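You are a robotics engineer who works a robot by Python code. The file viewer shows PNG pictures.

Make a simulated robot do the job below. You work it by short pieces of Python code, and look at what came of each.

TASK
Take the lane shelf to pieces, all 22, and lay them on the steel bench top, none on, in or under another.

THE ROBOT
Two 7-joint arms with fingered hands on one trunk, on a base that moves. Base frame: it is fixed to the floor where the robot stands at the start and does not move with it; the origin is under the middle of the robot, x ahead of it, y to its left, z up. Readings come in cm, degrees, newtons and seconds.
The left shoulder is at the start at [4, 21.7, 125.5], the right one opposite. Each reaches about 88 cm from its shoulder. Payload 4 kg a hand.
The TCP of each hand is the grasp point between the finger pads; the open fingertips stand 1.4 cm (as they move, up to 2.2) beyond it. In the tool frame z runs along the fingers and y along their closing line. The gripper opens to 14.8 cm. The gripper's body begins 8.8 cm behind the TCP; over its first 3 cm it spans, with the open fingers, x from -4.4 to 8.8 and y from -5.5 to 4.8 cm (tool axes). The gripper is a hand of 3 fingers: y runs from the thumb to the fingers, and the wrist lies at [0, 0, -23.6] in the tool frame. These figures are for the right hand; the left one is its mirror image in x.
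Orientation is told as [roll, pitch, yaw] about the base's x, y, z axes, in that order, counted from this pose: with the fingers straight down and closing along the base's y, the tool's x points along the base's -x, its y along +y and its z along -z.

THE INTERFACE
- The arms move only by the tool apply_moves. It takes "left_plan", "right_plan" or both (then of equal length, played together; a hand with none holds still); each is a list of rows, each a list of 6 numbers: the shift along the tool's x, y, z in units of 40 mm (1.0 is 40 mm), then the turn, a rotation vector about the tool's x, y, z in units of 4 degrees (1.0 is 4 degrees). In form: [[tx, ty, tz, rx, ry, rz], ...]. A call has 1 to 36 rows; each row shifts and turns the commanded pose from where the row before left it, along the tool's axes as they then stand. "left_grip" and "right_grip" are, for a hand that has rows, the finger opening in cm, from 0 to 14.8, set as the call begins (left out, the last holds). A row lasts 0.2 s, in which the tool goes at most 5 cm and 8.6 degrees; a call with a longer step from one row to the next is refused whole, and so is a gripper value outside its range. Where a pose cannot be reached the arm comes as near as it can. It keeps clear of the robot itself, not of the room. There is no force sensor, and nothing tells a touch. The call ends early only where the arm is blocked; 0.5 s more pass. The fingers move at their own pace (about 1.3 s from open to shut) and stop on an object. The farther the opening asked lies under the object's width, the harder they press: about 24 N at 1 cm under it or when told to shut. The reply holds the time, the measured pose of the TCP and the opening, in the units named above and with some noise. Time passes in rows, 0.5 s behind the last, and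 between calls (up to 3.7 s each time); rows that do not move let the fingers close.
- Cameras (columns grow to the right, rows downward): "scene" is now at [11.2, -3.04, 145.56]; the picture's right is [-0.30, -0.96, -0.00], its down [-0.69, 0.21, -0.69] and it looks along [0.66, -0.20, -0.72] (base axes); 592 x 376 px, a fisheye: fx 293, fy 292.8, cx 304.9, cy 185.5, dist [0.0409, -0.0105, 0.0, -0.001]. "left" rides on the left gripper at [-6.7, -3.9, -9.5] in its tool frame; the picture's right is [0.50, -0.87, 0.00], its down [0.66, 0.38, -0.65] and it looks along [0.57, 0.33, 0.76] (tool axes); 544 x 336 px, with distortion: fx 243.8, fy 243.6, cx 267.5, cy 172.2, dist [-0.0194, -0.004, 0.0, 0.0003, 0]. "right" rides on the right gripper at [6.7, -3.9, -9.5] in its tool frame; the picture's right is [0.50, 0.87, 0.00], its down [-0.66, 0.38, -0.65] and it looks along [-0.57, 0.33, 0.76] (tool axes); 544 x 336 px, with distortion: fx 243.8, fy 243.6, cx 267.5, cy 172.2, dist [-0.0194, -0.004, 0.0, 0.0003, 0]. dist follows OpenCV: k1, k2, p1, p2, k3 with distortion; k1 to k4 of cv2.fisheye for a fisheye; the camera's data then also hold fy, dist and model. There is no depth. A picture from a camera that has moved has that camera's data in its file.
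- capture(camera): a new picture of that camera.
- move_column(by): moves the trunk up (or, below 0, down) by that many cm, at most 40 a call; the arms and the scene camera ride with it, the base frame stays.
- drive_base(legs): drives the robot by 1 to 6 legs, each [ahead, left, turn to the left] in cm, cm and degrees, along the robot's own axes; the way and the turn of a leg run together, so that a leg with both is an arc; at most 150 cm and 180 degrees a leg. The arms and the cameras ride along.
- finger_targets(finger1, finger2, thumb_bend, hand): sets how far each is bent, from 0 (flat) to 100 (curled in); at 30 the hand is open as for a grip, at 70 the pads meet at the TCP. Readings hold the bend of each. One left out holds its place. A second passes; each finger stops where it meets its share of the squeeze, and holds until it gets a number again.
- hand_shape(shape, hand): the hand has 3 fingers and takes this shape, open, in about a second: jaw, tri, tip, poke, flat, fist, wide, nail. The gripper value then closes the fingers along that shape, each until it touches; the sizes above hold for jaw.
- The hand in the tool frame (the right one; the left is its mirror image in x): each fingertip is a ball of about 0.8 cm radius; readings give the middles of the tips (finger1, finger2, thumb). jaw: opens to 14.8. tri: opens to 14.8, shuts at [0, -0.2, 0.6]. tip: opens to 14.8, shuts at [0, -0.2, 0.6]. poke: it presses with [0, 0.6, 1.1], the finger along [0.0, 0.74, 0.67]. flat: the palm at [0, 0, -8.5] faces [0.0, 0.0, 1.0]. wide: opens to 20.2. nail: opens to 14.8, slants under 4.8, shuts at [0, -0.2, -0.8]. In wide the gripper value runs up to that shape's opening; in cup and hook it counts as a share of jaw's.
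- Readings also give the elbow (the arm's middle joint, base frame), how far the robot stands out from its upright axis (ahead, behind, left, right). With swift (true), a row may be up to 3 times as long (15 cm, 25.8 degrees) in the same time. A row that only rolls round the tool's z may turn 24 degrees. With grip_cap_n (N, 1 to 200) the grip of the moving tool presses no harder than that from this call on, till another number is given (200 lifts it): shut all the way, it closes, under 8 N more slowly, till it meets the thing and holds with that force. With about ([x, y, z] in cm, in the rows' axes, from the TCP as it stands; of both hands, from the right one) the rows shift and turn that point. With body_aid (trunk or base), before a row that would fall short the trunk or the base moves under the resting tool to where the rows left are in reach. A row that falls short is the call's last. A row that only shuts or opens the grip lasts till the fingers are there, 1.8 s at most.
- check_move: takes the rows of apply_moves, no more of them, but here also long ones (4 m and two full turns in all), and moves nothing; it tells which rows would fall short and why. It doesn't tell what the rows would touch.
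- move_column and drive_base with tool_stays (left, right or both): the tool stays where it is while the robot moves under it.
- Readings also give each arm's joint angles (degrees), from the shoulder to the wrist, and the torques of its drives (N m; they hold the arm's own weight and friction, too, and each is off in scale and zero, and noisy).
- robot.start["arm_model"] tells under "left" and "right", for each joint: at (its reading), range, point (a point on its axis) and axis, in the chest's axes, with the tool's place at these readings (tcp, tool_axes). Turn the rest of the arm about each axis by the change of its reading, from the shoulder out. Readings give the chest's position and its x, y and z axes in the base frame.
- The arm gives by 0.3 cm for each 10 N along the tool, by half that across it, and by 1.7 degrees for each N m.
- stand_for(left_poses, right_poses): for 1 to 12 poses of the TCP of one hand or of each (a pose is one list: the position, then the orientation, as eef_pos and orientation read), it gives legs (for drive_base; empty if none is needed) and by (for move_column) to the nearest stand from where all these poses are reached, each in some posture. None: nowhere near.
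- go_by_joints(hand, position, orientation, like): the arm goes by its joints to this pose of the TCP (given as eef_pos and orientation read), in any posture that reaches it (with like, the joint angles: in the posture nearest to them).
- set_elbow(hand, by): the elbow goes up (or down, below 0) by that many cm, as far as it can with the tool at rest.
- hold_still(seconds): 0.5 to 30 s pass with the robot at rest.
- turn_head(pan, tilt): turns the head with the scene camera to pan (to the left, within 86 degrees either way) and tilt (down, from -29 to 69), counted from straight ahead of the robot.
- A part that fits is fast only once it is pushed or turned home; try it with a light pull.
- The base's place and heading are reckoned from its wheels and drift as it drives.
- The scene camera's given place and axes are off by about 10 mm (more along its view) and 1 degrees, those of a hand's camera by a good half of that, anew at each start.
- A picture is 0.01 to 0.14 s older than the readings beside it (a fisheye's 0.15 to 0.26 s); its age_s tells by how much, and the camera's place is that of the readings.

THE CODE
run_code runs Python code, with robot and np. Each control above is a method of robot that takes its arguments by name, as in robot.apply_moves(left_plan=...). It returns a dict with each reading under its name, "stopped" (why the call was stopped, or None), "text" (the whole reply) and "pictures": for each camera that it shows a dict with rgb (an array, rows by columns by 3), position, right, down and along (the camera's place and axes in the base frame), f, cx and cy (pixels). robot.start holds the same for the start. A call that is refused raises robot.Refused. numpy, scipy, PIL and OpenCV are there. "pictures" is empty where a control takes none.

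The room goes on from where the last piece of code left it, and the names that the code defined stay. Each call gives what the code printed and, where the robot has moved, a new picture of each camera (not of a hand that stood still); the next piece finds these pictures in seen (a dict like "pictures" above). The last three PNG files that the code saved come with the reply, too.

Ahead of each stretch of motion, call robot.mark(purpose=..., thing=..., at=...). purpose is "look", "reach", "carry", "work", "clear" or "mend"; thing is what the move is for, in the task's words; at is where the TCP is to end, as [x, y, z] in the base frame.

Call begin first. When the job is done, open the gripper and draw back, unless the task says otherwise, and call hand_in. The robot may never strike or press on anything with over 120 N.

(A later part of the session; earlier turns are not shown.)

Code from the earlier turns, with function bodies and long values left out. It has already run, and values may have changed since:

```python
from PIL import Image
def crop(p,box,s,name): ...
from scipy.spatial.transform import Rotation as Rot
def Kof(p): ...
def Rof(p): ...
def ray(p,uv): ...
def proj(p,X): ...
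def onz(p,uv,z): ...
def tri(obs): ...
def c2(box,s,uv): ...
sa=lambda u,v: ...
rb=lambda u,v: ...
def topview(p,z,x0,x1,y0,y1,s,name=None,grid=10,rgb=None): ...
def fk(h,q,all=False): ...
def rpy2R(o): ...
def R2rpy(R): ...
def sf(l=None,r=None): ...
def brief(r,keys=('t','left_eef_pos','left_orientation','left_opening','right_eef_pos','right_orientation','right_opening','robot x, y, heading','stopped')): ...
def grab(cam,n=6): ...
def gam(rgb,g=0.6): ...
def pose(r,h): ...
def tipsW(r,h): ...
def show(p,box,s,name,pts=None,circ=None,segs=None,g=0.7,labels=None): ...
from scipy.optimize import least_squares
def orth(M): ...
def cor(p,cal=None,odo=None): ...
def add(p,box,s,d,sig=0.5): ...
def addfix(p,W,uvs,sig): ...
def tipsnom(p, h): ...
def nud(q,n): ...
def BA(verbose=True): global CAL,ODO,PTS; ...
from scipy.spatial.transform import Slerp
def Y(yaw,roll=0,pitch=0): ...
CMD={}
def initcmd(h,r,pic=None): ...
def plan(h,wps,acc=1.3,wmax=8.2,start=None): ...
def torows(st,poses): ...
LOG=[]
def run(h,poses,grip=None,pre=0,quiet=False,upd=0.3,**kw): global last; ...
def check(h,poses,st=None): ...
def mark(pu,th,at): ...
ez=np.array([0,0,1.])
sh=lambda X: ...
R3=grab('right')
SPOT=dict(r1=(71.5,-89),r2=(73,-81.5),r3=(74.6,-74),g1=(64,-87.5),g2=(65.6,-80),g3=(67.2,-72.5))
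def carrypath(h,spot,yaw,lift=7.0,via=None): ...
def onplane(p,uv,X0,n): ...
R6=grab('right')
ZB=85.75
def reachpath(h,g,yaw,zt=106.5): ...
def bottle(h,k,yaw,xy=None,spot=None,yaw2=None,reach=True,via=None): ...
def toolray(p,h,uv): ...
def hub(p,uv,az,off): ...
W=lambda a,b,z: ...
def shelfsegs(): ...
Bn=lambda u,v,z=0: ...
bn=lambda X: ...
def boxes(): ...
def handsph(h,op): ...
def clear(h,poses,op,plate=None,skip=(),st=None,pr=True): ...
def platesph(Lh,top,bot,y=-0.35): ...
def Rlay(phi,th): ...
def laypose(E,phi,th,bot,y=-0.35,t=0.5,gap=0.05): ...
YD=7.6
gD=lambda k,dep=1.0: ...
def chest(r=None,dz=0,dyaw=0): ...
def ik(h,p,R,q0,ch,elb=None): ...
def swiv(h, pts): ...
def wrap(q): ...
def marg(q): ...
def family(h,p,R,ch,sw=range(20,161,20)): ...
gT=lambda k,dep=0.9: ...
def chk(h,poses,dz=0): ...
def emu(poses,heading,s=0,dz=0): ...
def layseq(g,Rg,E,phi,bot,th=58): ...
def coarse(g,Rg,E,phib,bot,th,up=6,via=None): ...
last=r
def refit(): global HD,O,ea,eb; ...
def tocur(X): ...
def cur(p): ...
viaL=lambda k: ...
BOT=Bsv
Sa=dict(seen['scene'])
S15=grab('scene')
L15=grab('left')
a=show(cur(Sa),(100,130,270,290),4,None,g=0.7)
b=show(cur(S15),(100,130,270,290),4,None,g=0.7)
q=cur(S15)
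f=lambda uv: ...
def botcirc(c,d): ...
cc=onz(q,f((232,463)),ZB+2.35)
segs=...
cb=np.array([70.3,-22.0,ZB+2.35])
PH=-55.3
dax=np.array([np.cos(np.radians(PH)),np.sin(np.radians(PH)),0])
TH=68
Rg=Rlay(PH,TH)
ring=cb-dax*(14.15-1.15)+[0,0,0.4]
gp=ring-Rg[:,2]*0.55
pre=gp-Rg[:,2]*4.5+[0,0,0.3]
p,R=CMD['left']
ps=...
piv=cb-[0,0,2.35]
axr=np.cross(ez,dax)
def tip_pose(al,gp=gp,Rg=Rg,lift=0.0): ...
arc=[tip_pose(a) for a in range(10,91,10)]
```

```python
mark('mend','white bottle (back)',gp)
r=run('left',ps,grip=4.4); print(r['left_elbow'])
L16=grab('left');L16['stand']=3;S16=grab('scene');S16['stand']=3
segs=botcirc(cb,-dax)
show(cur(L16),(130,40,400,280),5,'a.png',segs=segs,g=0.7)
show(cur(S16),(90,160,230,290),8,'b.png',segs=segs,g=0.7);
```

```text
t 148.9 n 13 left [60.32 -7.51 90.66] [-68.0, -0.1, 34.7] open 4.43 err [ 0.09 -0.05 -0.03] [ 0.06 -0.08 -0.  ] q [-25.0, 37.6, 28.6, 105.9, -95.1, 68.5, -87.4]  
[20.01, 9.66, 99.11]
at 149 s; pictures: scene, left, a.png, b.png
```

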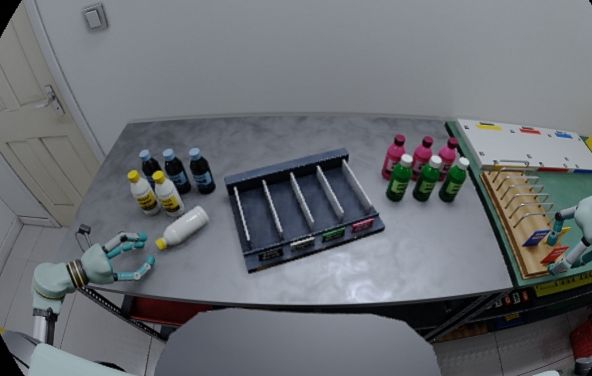

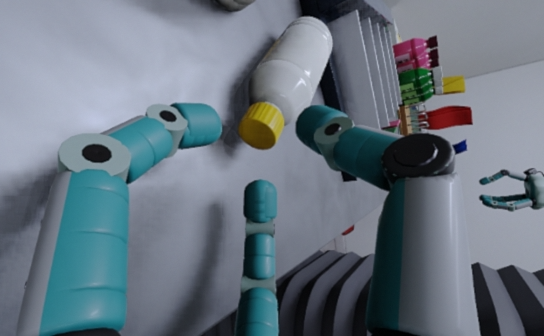

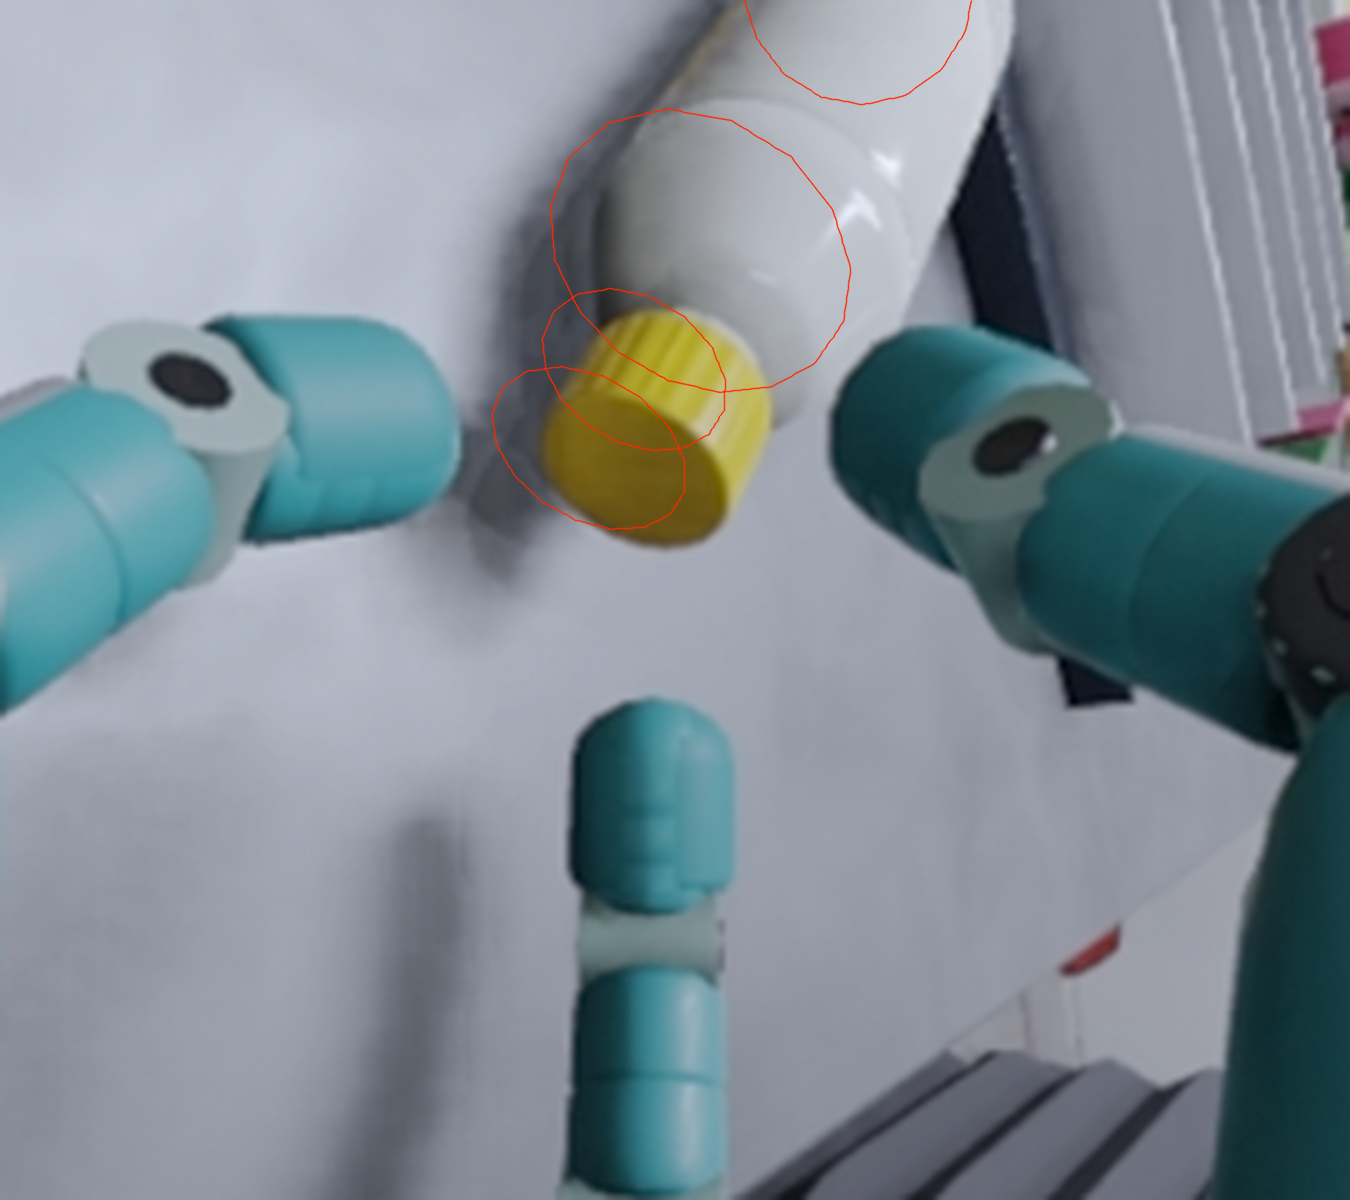

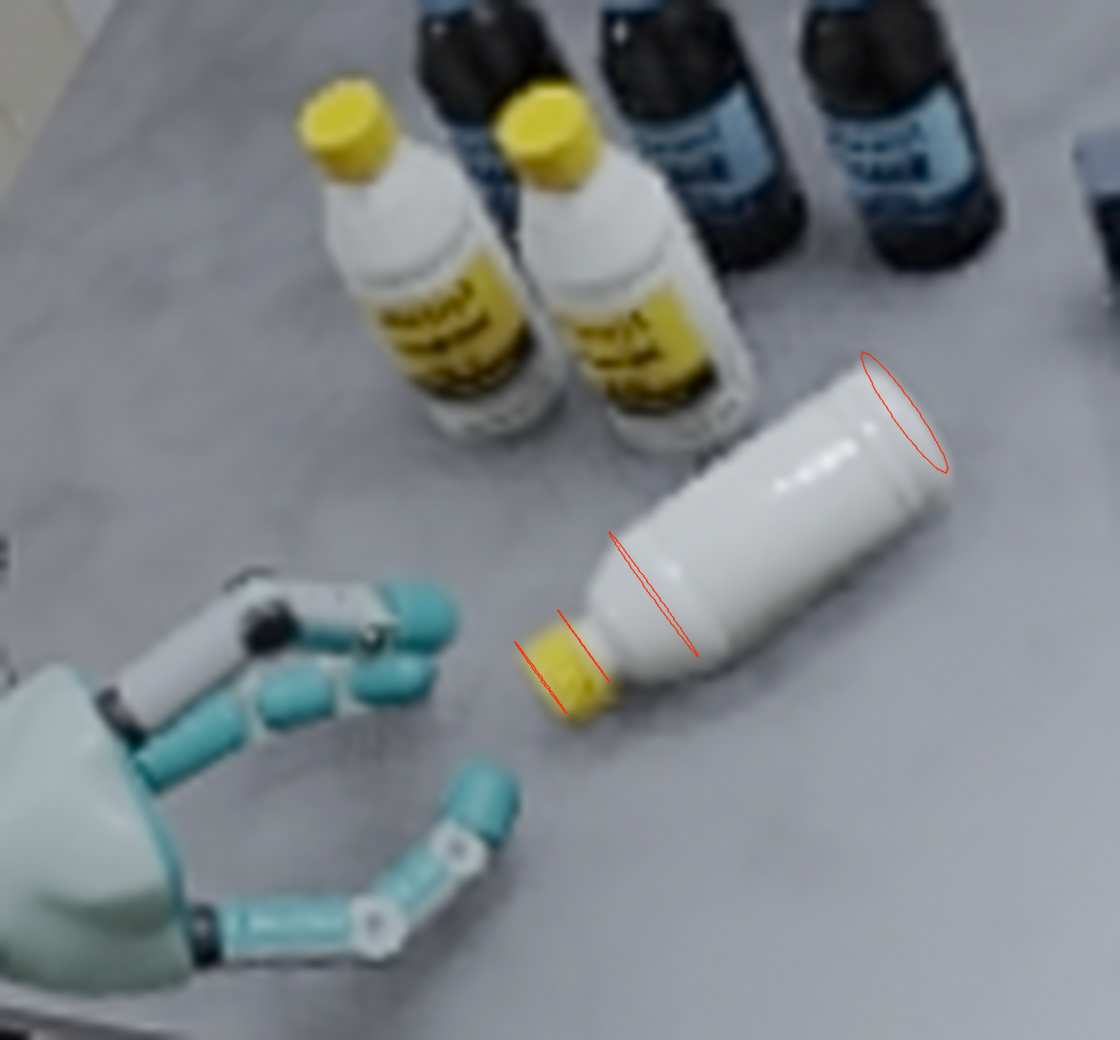

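```python
qs,ql=cur(S16),cur(L16); fs=lambda uv:np.array(c2((90,160),8,uv))
tw=CMD['left'][0]+np.array(last['left_fingertips'])@CMD['left'][1].T
pr=proj(qs,tw); ob=np.array([fs(u) for u in [(410,680),(484,797),(425,613)]]); print(pr,ob,ob-pr)
off=(ob-pr).mean(0)
ue=c2((130,40),5,(638,472))
print(tri([(qs,fs((543,687))-off),(ql,ue)]),tri([(qs,fs((543,687))),(ql,ue)]))
for z in (88.0,88.1,88.3,88.5): print(z,onz(ql,ue,z),np.linalg.norm(onz(ql,ue,z)-ql['position']))
# fit the cap's end circle by its outline
pts=[(545,450),(560,412),(605,398),(660,413),(705,452),(728,500),(712,535),(665,547),(610,530),(565,493)]
rays=ray(ql,[c2((130,40),5,u) for u in pts])
def fc(x):
    n=np.array([np.cos(x[3]),np.sin(x[3]),0]); t=((x[:3]-ql['position'])@n)/(rays@n); X=ql['position']+rays*t[:,None]
    return np.r_[np.linalg.norm(X-x[:3],axis=1)-RC,(x[3]-np.radians(PH))*2]
for RC in (1.28,1.33,1.38): s=least_squares(fc,[62.3,-10.5,88.1,np.radians(PH)]); print(RC,s.x[:3],np.degrees(s.x[3]),np.abs(s.fun).max())
show(ql,(200,0,400,160),6,'a.png',segs=shelfsegs(),g=0.7);
```

```text
[[139.52 243.64]
 [148.76 258.36]
 [142.2  237.32]] [[140.75 244.5 ]
 [150.   259.12]
 [142.62 236.12]] [[ 1.23  0.86]
 [ 1.24  0.76]
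 [ 0.42 -1.2 ]]
(array([ 61.75, -10.5 ,  88.63]), [0.12, 0.12]) (array([ 61.76, -10.7 ,  88.49]), [0.12, 0.12])
88.0 [ 61.88 -11.46  88.  ] 16.73582765152107
88.1 [ 61.88 -11.32  88.1 ] 16.56722425980928
88.3 [ 61.87 -11.05  88.3 ] 16.230017476385683
88.5 [ 61.86 -10.78  88.5 ] 15.892810692962081
1.28 [ 61.82 -11.24  88.1 ] -55.217098113828314 0.06656794656842568
1.33 [ 61.84 -11.76  87.72] -55.21331281793215 0.06919038674700007
1.38 [ 61.85 -12.27  87.33] -55.20962738189684 0.07181389431739893
at 149 s; pictures: a.png
```

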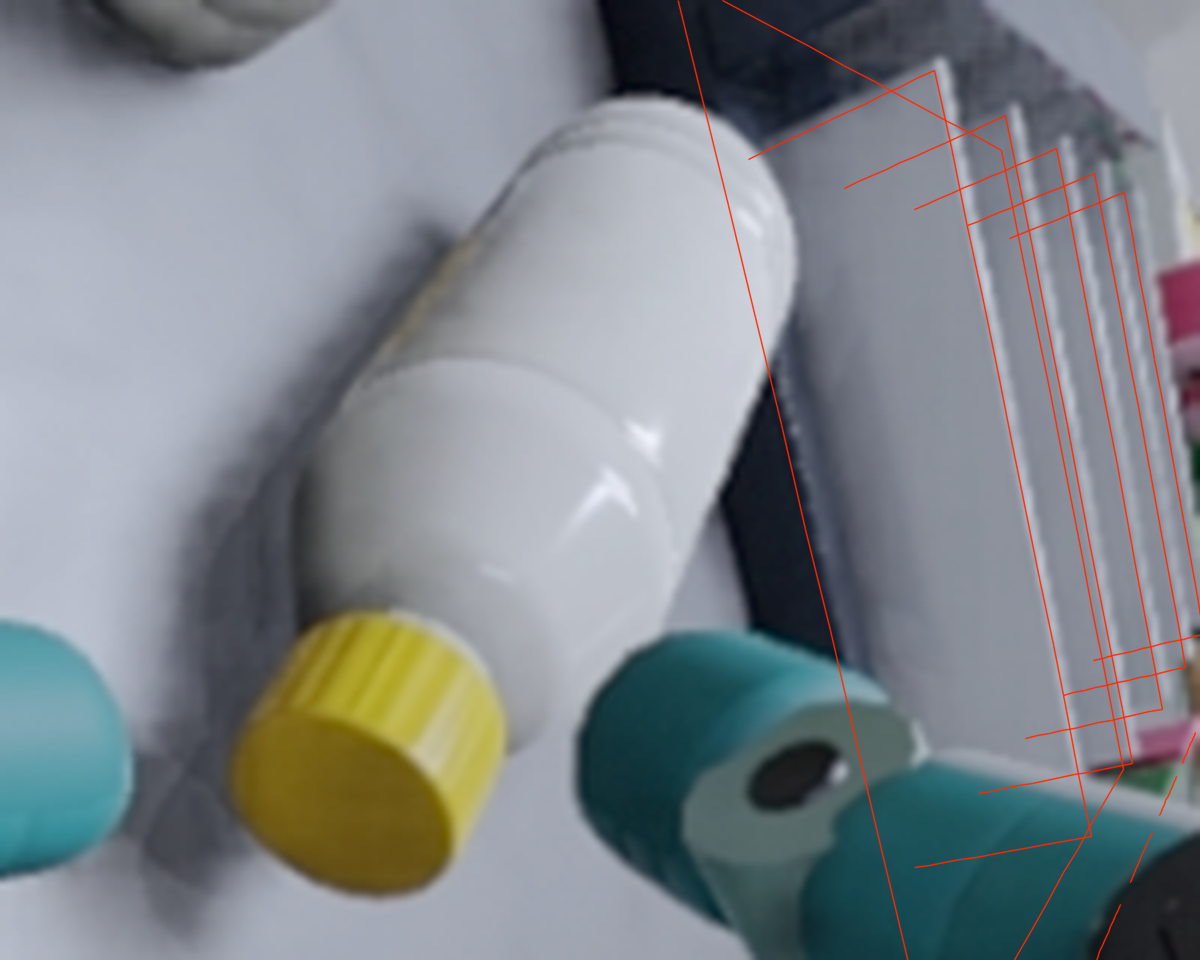

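```python
ce=np.array([61.85,-10.95,88.35]); cb=ce+14.15*dax
ring=ce+dax*1.15+[0,0,0.35]; gp=ring-Rg[:,2]*0.55; print(gp)
ps=plan('left',[(gp-Rg[:,2]*2.2-[0,0,0.2],Rg,1,1.5),(gp,Rg,0,1.2)])
r=run('left',ps,upd=0)
L17=grab('left');L17['stand']=3;S17=grab('scene');S17['stand']=3
show(cur(L17),(160,30,370,240),5,'a.png',g=0.7)
show(cur(S17),(110,190,220,280),9,'b.png',g=0.7);
```

```text
[ 62.21 -11.48  88.91]
t 150.4 n 5 left [ 62.3  -11.61  88.95] [-68.0, -0.1, 34.7] open 4.43 err [ 0.09 -0.13  0.04] [ 0.06 -0.08 -0.  ] q [-19.8, 35.6, 21.5, 106.0, -99.9, 64.3, -83.1]
at 150 s; pictures: scene, left, a.png, b.png
```

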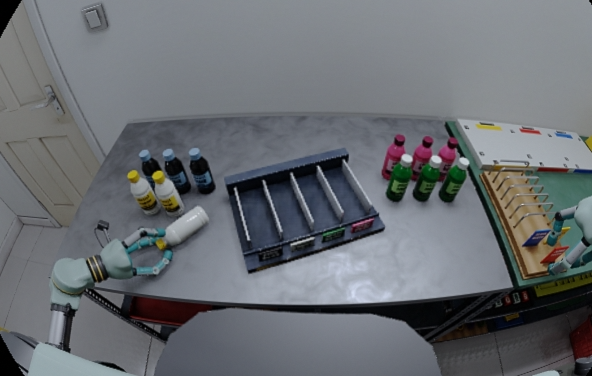

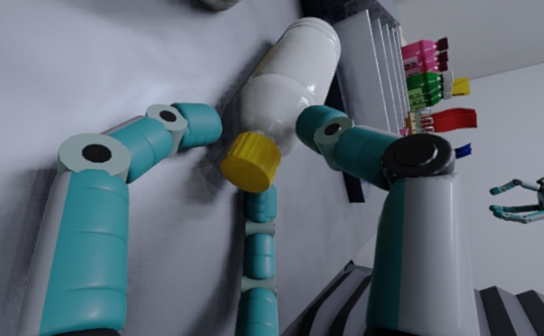

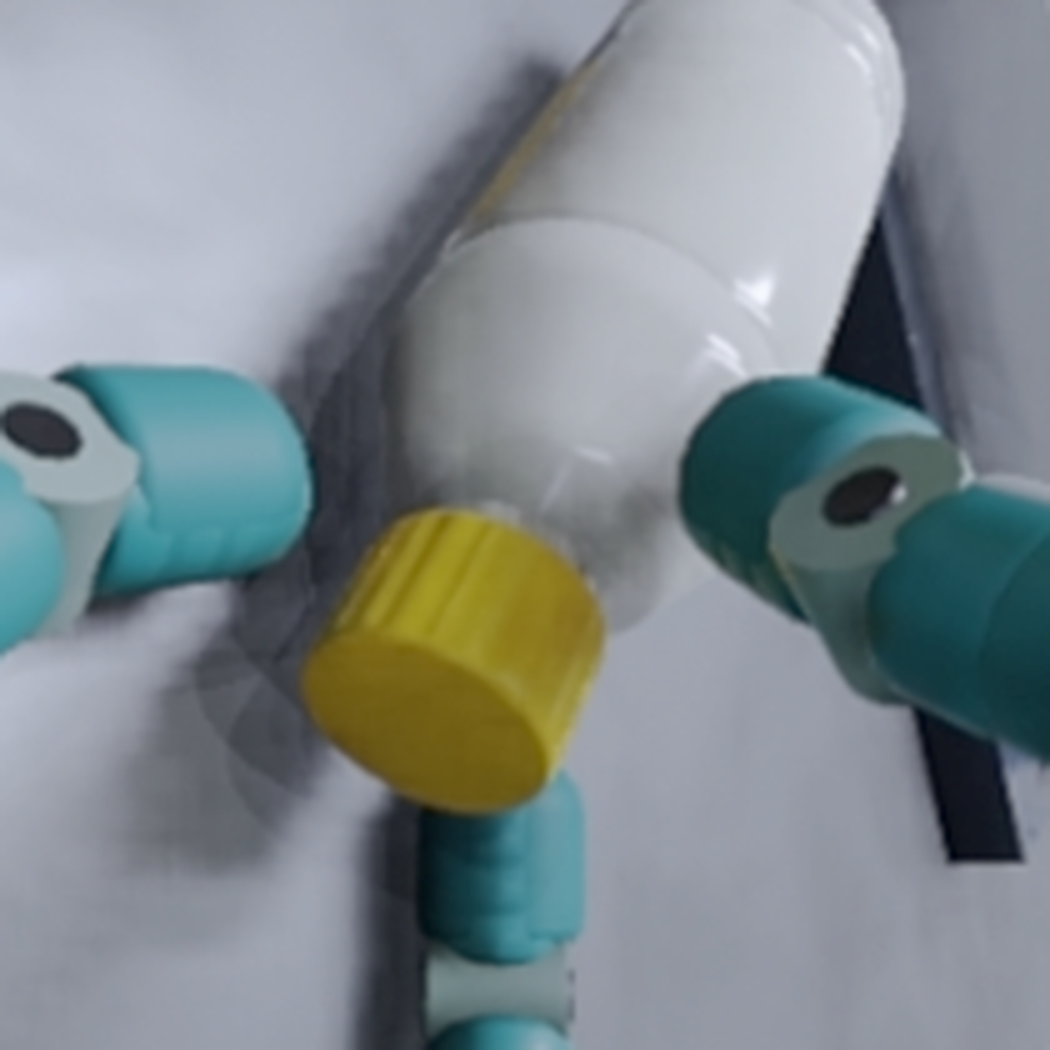

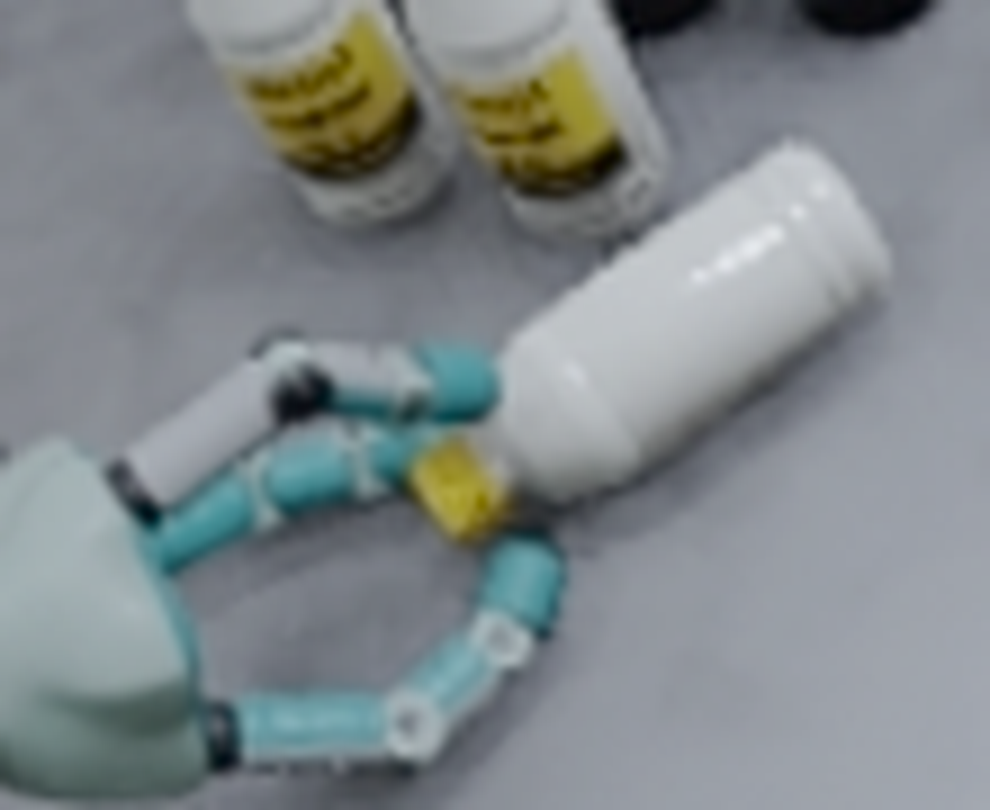

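```python
def capfit(p,h,box,s,pts,n0,RC=1.3,wn=0.5):
    od=[toolray(p,h,c2(box,s,u)) for u in pts]; o=od[0][0]; rays=np.array([d for _,d in od]); n0=np.array(n0,float)
    def fc(x):
        n=n0+[x[3],x[4],0];n/=np.linalg.norm(n); t=((x[:3]-o)@n)/(rays@n); X=o+rays*t[:,None]
        return np.r_[np.linalg.norm(X-x[:3],axis=1)-RC,x[3:]*wn]
    s_=least_squares(fc,[0,0,-0.4,0,0]); n=n0+[*s_.x[3:],0]; return s_.x[:3],n/np.linalg.norm(n),np.abs(s_.fun).max()
nb=Rg.T@dax; print(nb,'wanted',Rg.T@(ce-gp))
c,n,e=capfit(L17,'left',(160,30),5,[(304,680),(325,640),(380,627),(445,645),(510,690),(550,755),(535,797),(480,812),(410,795),(340,745)],nb); print(c,n,e)
print('ref standing',capfit(R3,'right',(150,20),5,[(437,738),(470,675),(568,650),(660,672),(703,738),(665,820),(570,850),(475,818)],[0,0,1.]))
want=Rg.T@(ce-gp)
if np.linalg.norm(c-want)<0.6:
    r=run('left',[],grip=0,pre=1,grip_cap_n=18,upd=0); print(r['left_fingertips'])
    L18=grab('left');L18['stand']=3;S18=grab('scene');S18['stand']=3
    show(cur(L18),(160,10,370,240),5,'a.png',g=0.7)
    show(cur(S18),(110,190,220,280),9,'b.png',g=0.7);
```

```text
[-0.   -0.37  0.93] wanted [-0.    0.76 -0.39]
[-6.57 -5.22 -9.98] [-0.   -0.37  0.93] 9.847012094610363e-12
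ref standing (array([ 0.03, -0.08, -0.53]), array([ 0.02, -0.  ,  1.  ]), np.float64(0.035414886011389424))
at 150 s; pictures: none, as the robot has not moved
```

```python
def capfit(p,h,box,s,pts,n0,RC=1.3,wn=0.5,c0=(0,0,-0.4)):
    od=[toolray(p,h,c2(box,s,u)) for u in pts]; o=od[0][0]; rays=np.array([d for _,d in od]); n0=np.array(n0,float)
    def fc(x):
        n=n0+[x[3],x[4],0];n/=np.linalg.norm(n); t=((x[:3]-o)@n)/(rays@n); X=o+rays*t[:,None]
        return np.r_[np.linalg.norm(X-x[:3],axis=1)-RC,x[3:]*wn]
    s_=least_squares(fc,[*c0,0,0],bounds=([-3,-3,-4,-1,-1],[3,3,4,1,1])); n=n0+[*s_.x[3:],0]; return s_.x[:3],n/np.linalg.norm(n),np.abs(s_.fun).max()
c,n,e=capfit(L17,'left',(160,30),5,[(304,680),(325,640),(380,627),(445,645),(510,690),(550,755),(535,797),(480,812),(410,795),(340,745)],nb,c0=want); print(c,n,e,want)
if np.linalg.norm(c-want)<0.6:
    r=run('left',[],grip=0,pre=1,grip_cap_n=18,upd=0); print(r['left_fingertips'])
    L18=grab('left');L18['stand']=3;S18=grab('scene');S18['stand']=3
    show(cur(L18),(160,10,370,240),5,'a.png',g=0.7)
    show(cur(S18),(110,190,220,280),9,'b.png',g=0.7);
```

```text
[ 0.06  0.8  -0.62] [ 0.05 -0.39  0.92] 0.02364665831438792 [-0.    0.76 -0.39]
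t 152.0 n 1 left [ 62.25 -11.56  88.9 ] [-68.6, -0.1, 34.8] open 2.56 err [ 0.04 -0.08 -0.01] [-0.44 -0.42  0.1 ] q [-19.8, 35.3, 21.6, 105.8, -99.4, 64.4, -83.7]  
[[-1.87, 0.91, 0.62], [1.62, 0.93, 0.55], [-0.01, -1.64, 0.42]]
at 152 s; pictures: scene, left, a.png, b.png
```

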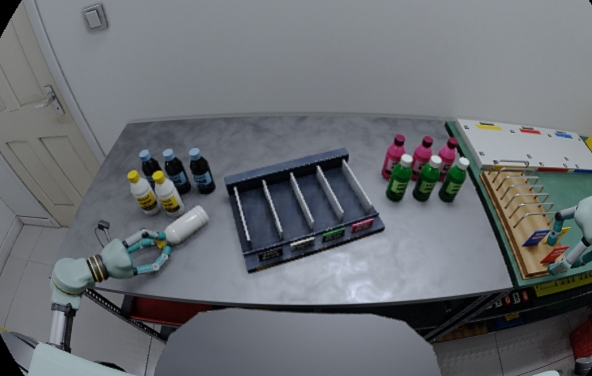

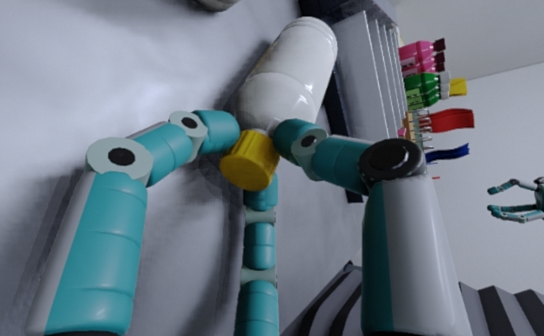

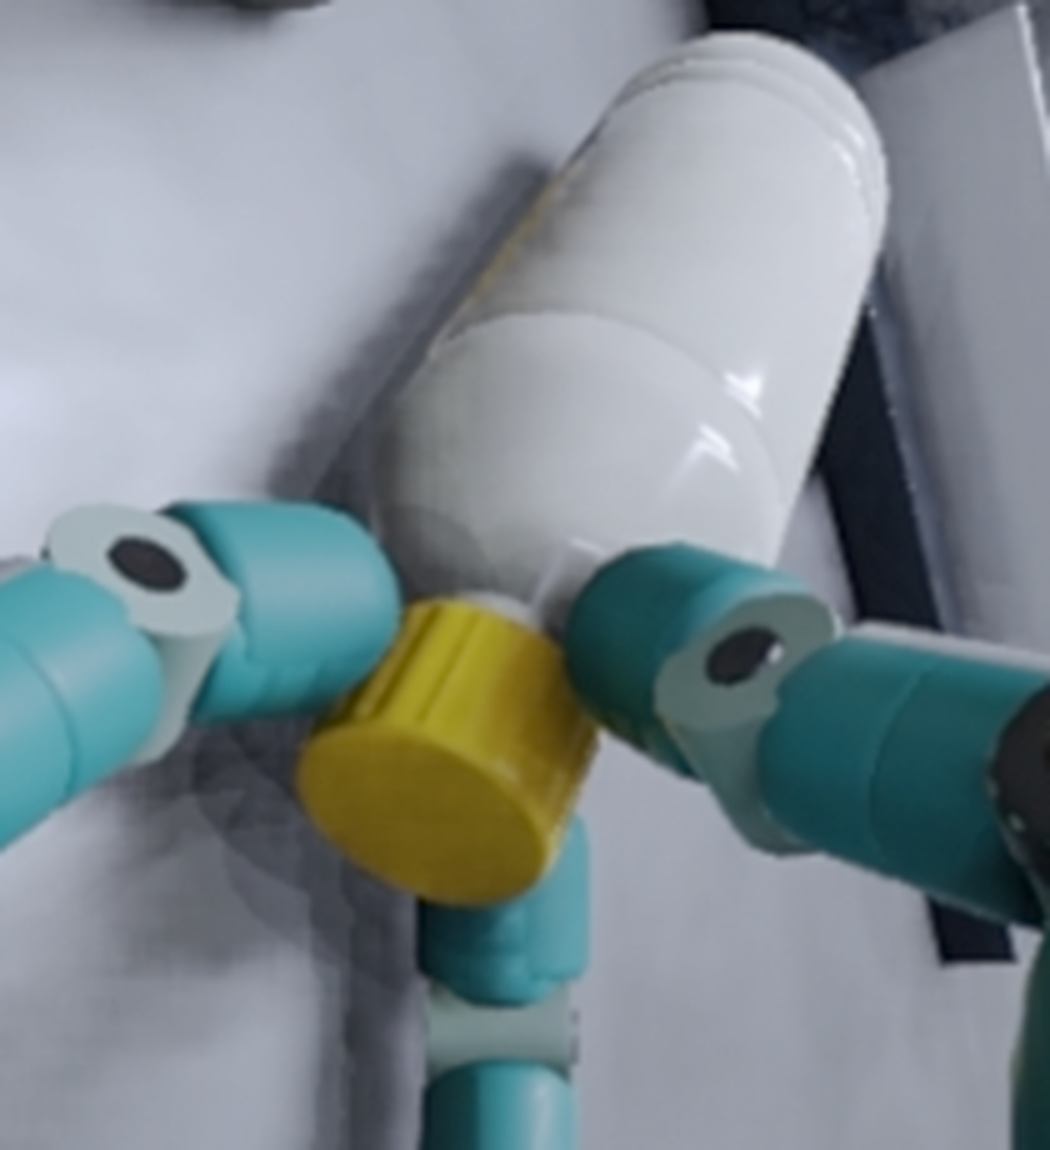

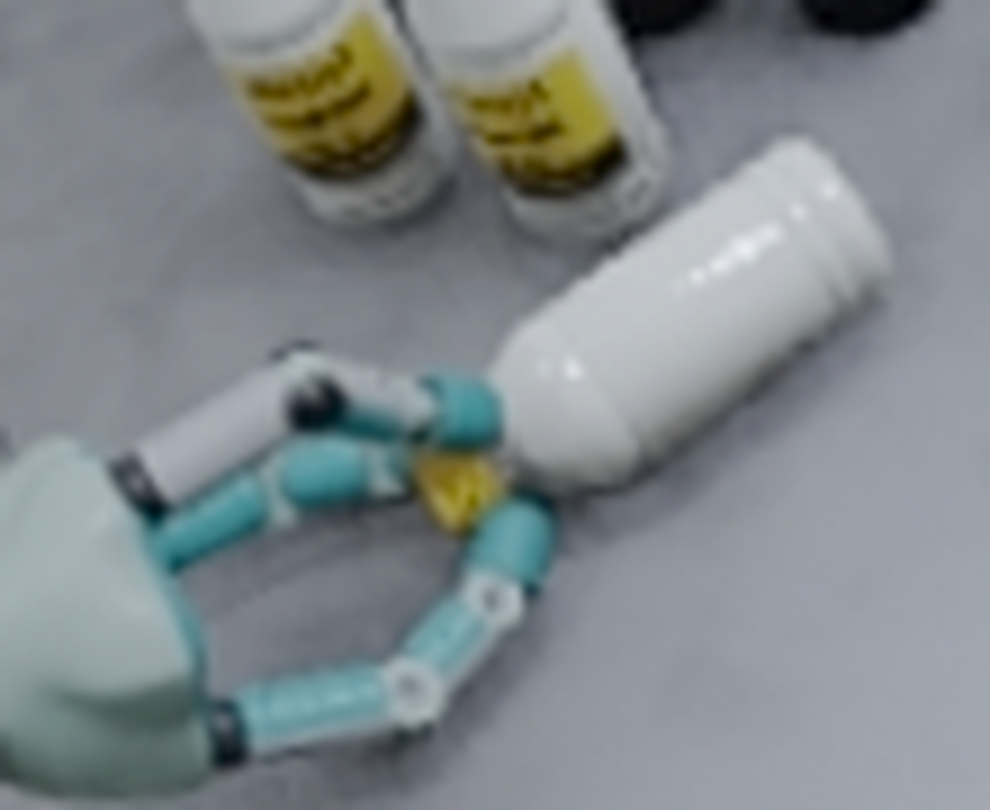

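```python
piv=cb-[0,0,2.35]; g0,Rg0=CMD['left'][0].copy(),CMD['left'][1].copy()
angs=[1.5,5,10,16,23,30,37,43,47.5,50]
arc=[tip_pose(a,g0,Rg0,0.05) for a in angs]
print(chk('left',arc+[tip_pose(a,g0,Rg0) for a in (60,70,80,90)]))
r=run('left',arc,upd=0); print(r['left_fingertips'])
L19=grab('left');L19['stand']=3;S19=grab('scene');S19['stand']=3
Q=Rot.from_rotvec(axr*np.radians(50)).as_matrix(); segs=botcirc(piv+Q@(cb-piv),-Q@dax)
show(cur(L19),(160,0,370,230),5,'a.png',g=0.7,segs=segs)
show(cur(S19),(110,150,230,270),8,'b.png',g=0.7,segs=segs);
```

```text
every row is in reach
t 155.0 n 10 left [ 66.21 -17.19  98.14] [-18.0, 0.1, 34.9] open 2.53 err [-0.02  0.08 -0.13] [-0.06  0.08  0.2 ] q [41.5, 57.7, -33.7, 118.2, -145.2, 114.2, -34.0]  
[[-1.83, 0.88, 0.52], [1.65, 0.94, 0.54], [-0.01, -1.64, 0.42]]
at 155 s; pictures: scene, left, a.png, b.png
```

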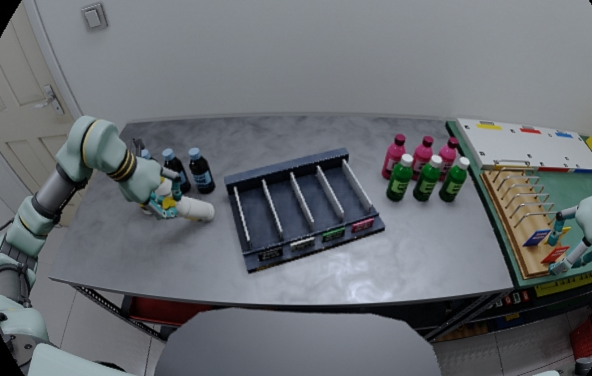

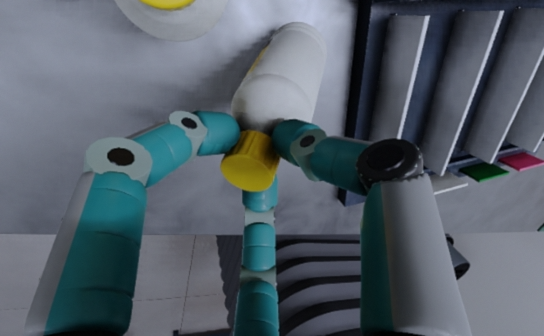

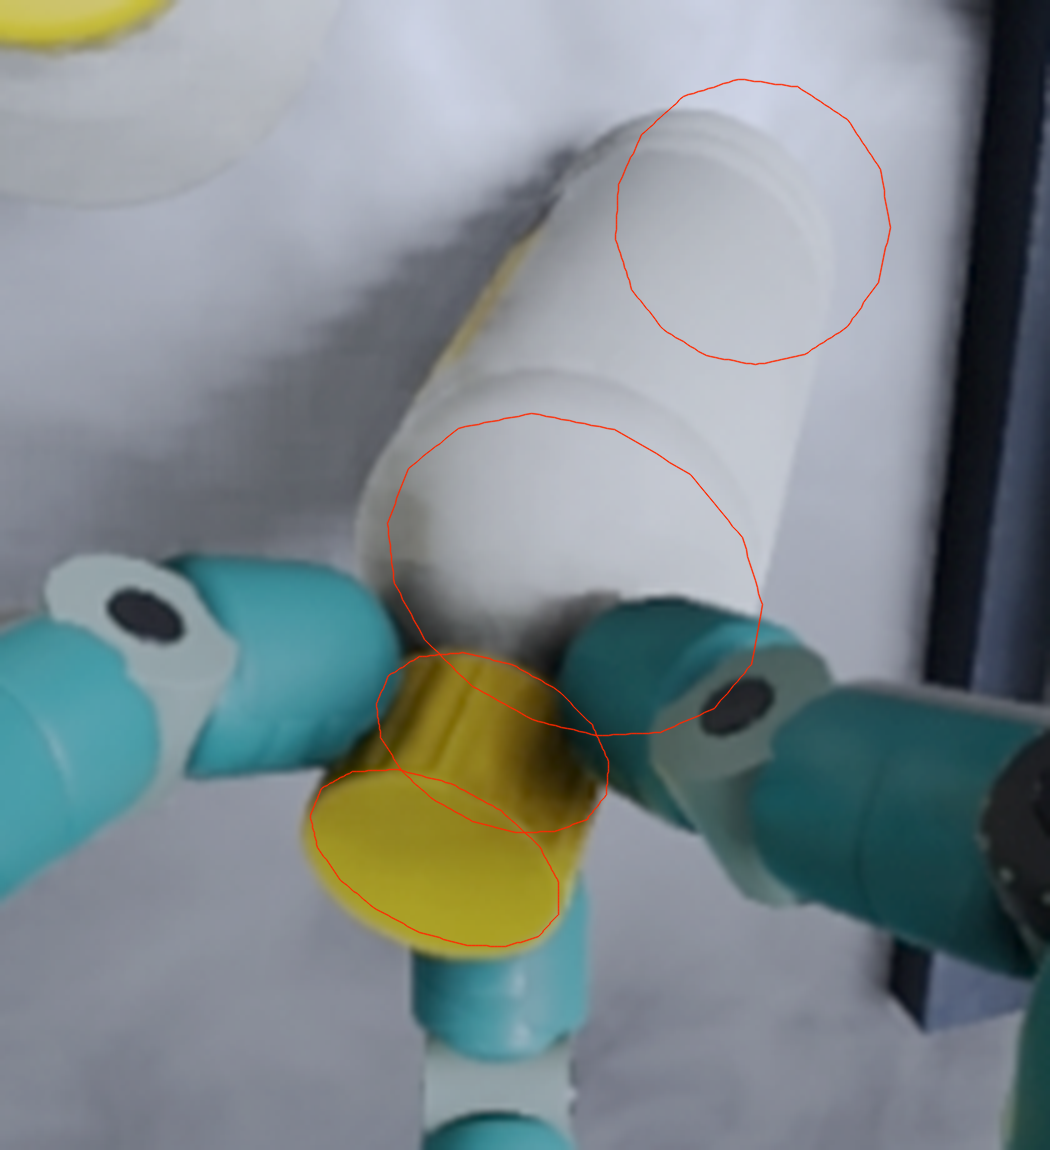

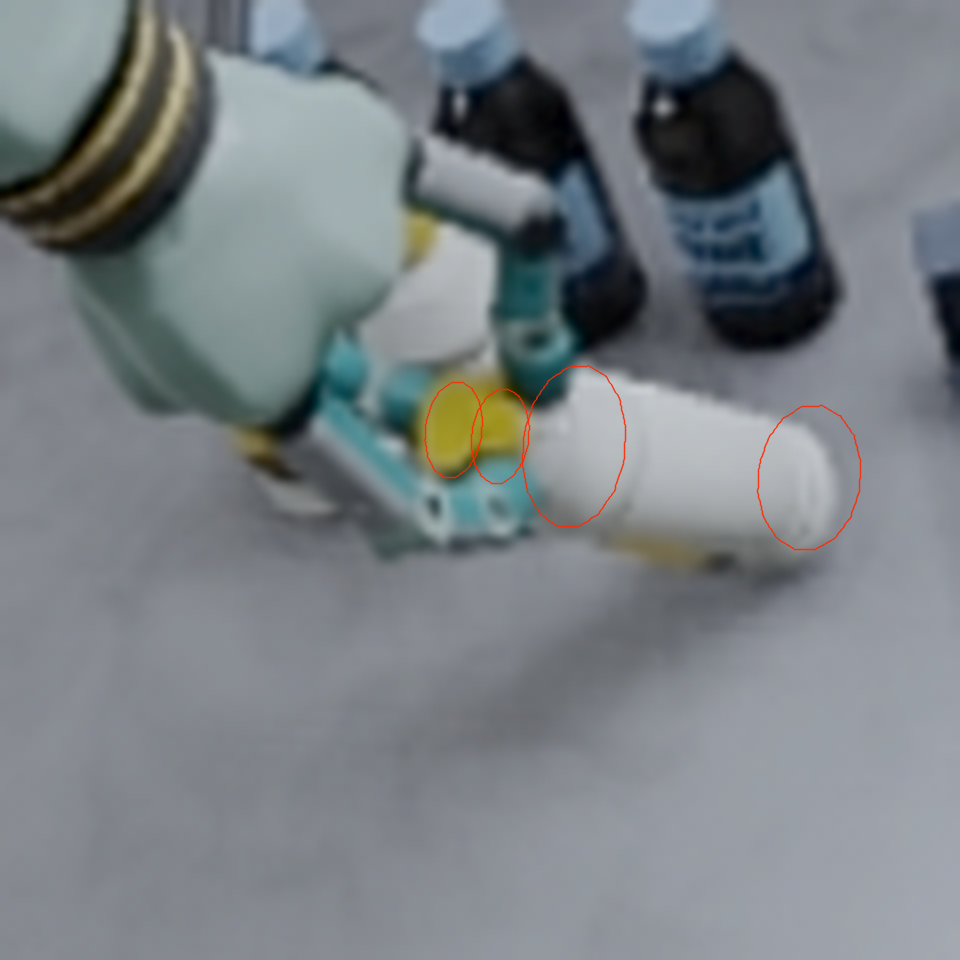

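```python
def botfit(p,h,box,s,cap,base,side,n0,c0,RB=2.33):
    f=lambda L:np.array([toolray(p,h,c2(box,s,u))[1] for u in L]); o=toolray(p,h,(200,100))[0]; rc,rb_,rs=f(cap),f(base),f(side)
    def fc(x):
        n=np.array([x[3],x[4],1.]);n/=np.linalg.norm(n); c=x[:3]; res=[]
        for rays,l,rad in ((rc,0,1.3),(rb_,13.6,RB)):
            cc=c+l*n; t=((cc-o)@n)/(rays@n); res.append(np.linalg.norm(o+rays*t[:,None]-cc,axis=1)-rad)
        m=np.cross(rs,n); m/=np.linalg.norm(m,axis=1)[:,None]; res.append(np.abs(m@(c-o))-x[5])
        return np.concatenate(res+[[(x[5]-2.35)*0.5]])
    s_=least_squares(fc,[*c0,n0[0]/n0[2],n0[1]/n0[2],2.35]); n=np.array([*s_.x[3:5],1]); return s_.x[:3],n/np.linalg.norm(n),s_.x[5],np.abs(s_.fun).max()
print('ref',botfit(R6,'right',(200,20),5,[(186,740),(215,680),(318,652),(410,678),(451,740),(415,820),(320,852),(225,820)],[(225,190),(265,152),(330,137),(395,150),(440,190)],[(195,260),(160,400),(468,260),(497,400)],[0,0,1],[0,0,-.5]))
cT,nT,rr,e=botfit(L19,'left',(160,0),5,[(302,830),(322,792),(380,777),(450,795),(515,840),(558,905),(542,945),(480,960),(405,942),(335,890)],[(600,140),(640,117),(690,108),(740,120),(790,160),(822,215),(833,270)],[(520,245),(450,355),(385,450),(818,370),(795,465),(775,540)],nb,want)
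print(cT,nT,rr,e,np.degrees(np.arctan2(nT[:2],nT[2])))
p,R=CMD['left']; ax=R@nT; bc=p+R@(cT+14.15*nT); print('axis',ax,np.degrees(np.arccos(-ax[2])),'base centre',bc,'rim z',bc[2]-2.3*np.sqrt(1-ax[2]**2))
```

```text
ref (array([-0.05, -0.05, -0.46]), array([0.01, 0.  , 1.  ]), np.float64(2.397871825351461), np.float64(0.05494626451419071))
[ 0.09  0.78 -0.6 ] [-0.01 -0.31  0.95] 2.473105879098783 0.09717831805711263 [ -0.51 -18.11]
axis [ 0.34 -0.48 -0.81] 36.114807316813184 base centre [ 70.47 -23.35  87.16] rim z 85.80740082886976
at 155 s; pictures: none, as the robot has not moved
```

```python
def upright(Rc,nT,dyaw=0):
    ax=Rc@nT; w=np.cross(ax,-ez); Q=Rot.from_rotvec(w/np.linalg.norm(w)*np.arccos(-ax[2])).as_matrix()
    return Rot.from_euler('z',dyaw,degrees=True).as_matrix()@Q@Rc
spot=Bn(24.8,77.8)[:2]
Rf=upright(R,nT,-12); pf=np.r_[spot,99.9]-Rf@cT; print(pf,R2rpy(Rf))
bT=cT+14.15*nT; sl=Slerp([0,1],Rot.from_matrix([R,Rf])); arc=[]
for t in (0.04,0.13,0.26,0.41,0.57,0.72,0.85,0.95,1):
    Rt=sl(t).as_matrix(); a=Rt@nT; b=bc*(1-t)+np.r_[spot,0]*t; b[2]=85.8+2.3*np.sqrt(max(1-a[2]**2,0))+0.6*min(1,t*4); arc.append((b-Rt@bT,Rt))
bs=np.array([[*(cT+l*nT),2.4] for l in (5,8,11.7)])
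clear('left',arc,2.5,bs,skip=(('plate','bench'),)); clear('left',[(pf+[0,0,6],Rf)],5.0,st=(pf,Rf))
print(chk('left',arc+[(pf,Rf),(pf+[0,0,6],Rf),(gD('D1')+[0,0,6],Y(YD)),(gD('D1'),Y(YD))]))
r=run('left',arc,upd=0); print(r['left_fingertips'])
L20=grab('left');L20['stand']=3;S20=grab('scene');S20['stand']=3
segs=botcirc(np.r_[spot,86.35],ez)
show(cur(L20),(160,0,370,230),5,'a.png',g=0.7)
show(cur(S20),(120,130,240,250),8,'b.png',g=0.7,segs=segs);
```

```text
[ 72.78 -21.79  99.09] [18.11  0.49 22.86]
  clear: hand-y2 1.4@4, plate-y2 2.3@5, plate-b3 2.7@8, hand-b3 3.4@8, hand-b2 5.1@8, plate-tray 5.2@0
  clear: hand-y2 2.9@0, hand-b3 3.7@0, hand-b2 4.7@0, hand-wall 7.8@0, hand-D1 9.3@0, hand-y1 9.6@0
every row is in reach
t 158.4 n 9 left [ 72.79 -21.72  99.68] [18.0, 0.6, 23.1] open 2.53 err [ 0.01  0.07 -0.06] [-0.15  0.06  0.24] q [87.9, 33.9, -91.9, 79.3, -141.2, 131.7, -55.8]  
[[-1.72, 0.95, 0.55], [1.65, 0.94, 0.54], [-0.01, -1.64, 0.42]]
at 158 s; pictures: scene, left, a.png, b.png
```

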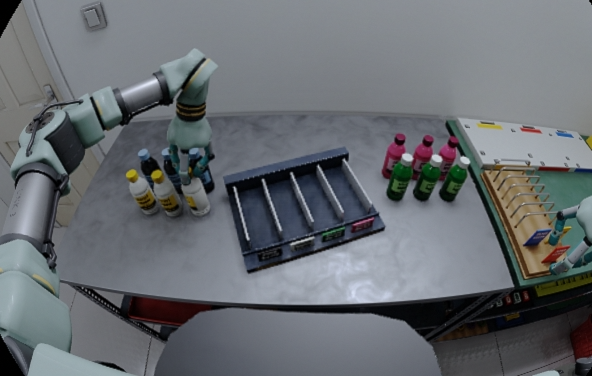

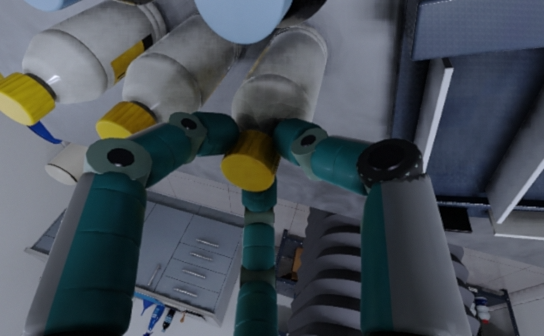

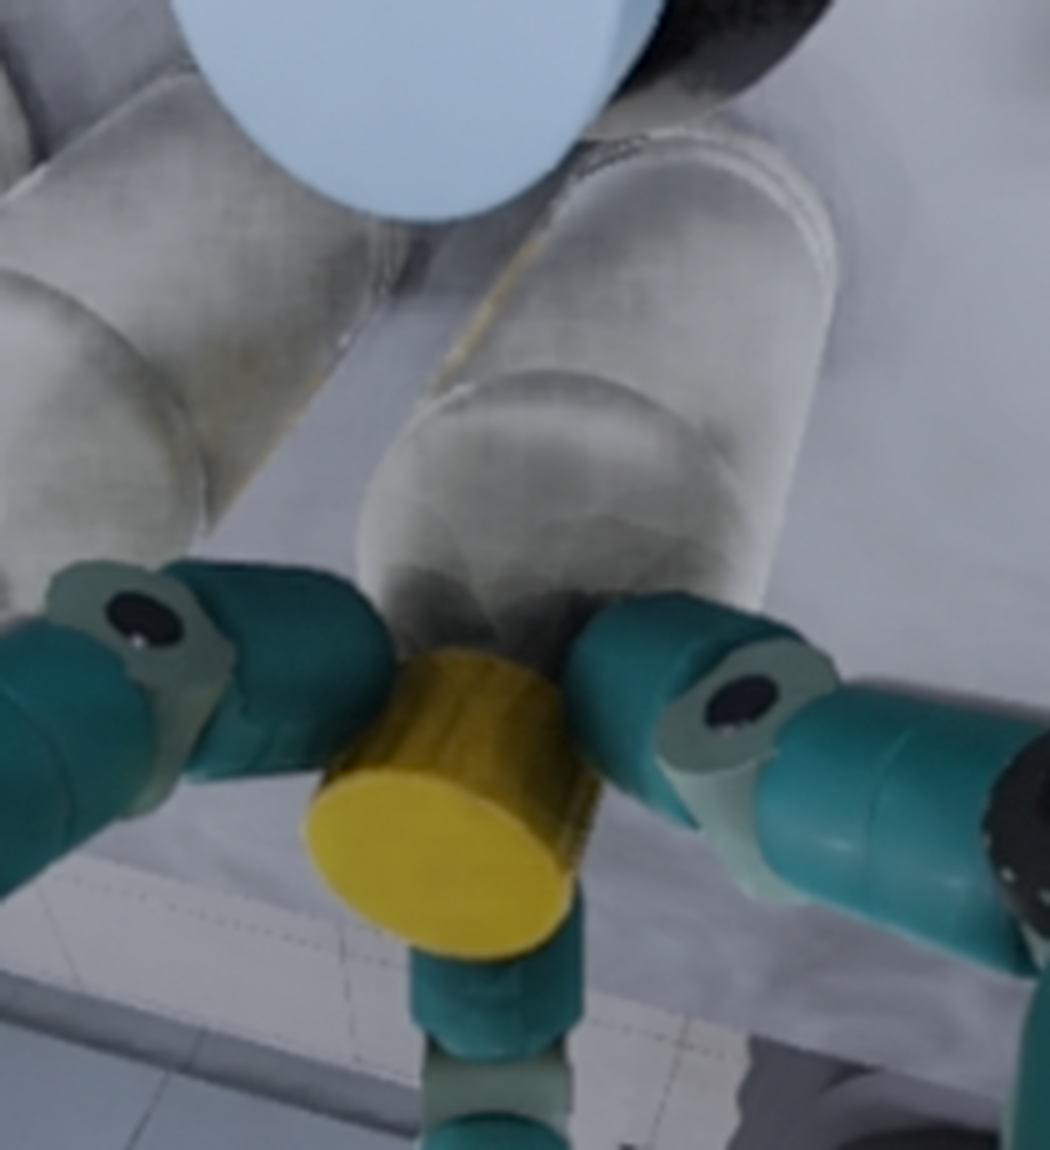

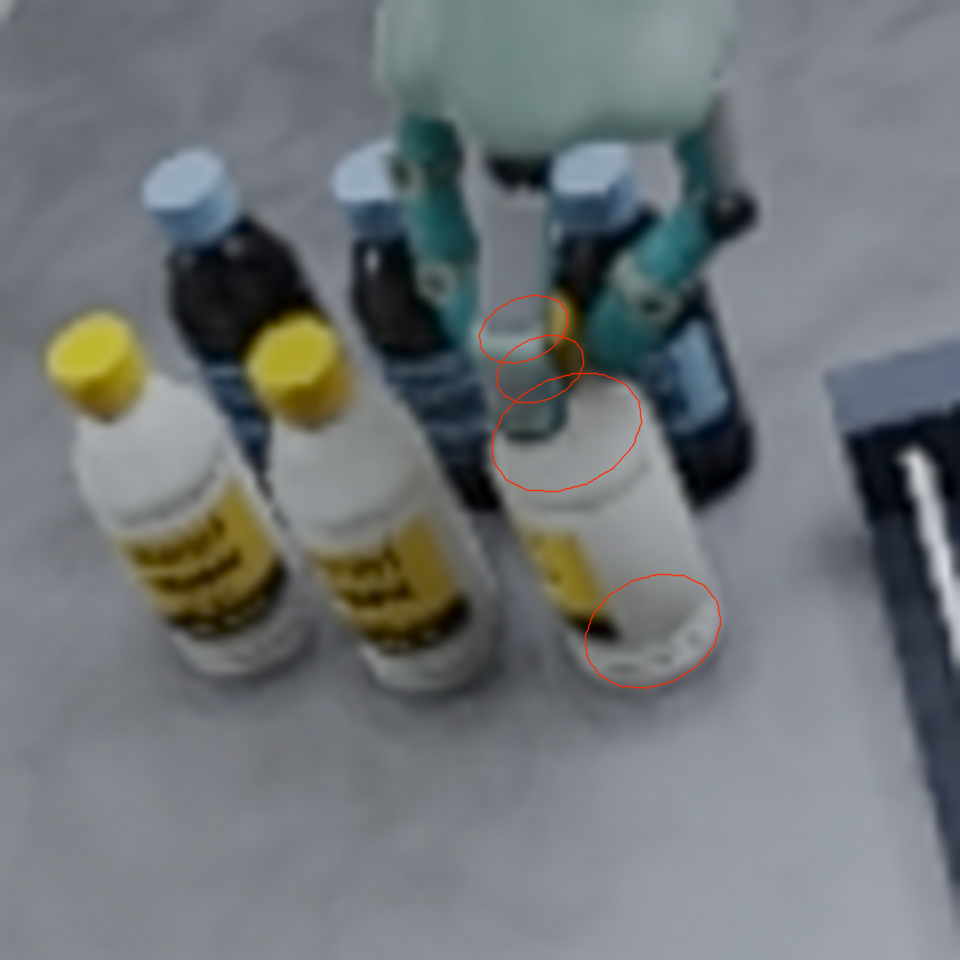

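```python
p,R=CMD['left']
r=run('left',[(p-[0,0,0.3],R),(p-[0,0,0.55],R),(p-[0,0,0.65],R)],upd=0)
a=grab('left',3)
r=run('left',[],grip=4.8,pre=1)
L21=grab('left');L21['stand']=3;S21=grab('scene');S21['stand']=3
Image.fromarray(np.hstack([show(x,(180,0,350,210),4,None) for x in (a,L21)])).save('a.png')
BOT['y3']=(spot,ZB)
```

```text
t 159.3 n 3 left [ 72.59 -21.72  99.3 ] [17.9, 0.4, 23.0] open 2.49 err [-0.19  0.07  0.21] [-0.16 -0.16  0.14] q [87.4, 33.8, -91.8, 79.1, -141.3, 131.1, -55.5]  
t 161.2 n 1 left [ 72.68 -21.8   98.97] [17.9, 0.4, 23.0] open 4.97 err [-0.1  -0.01 -0.12] [-0.16 -0.16  0.14] q [87.1, 33.7, -91.8, 79.1, -141.3, 131.0, -55.4]
at 161 s; pictures: scene, left, a.png
```

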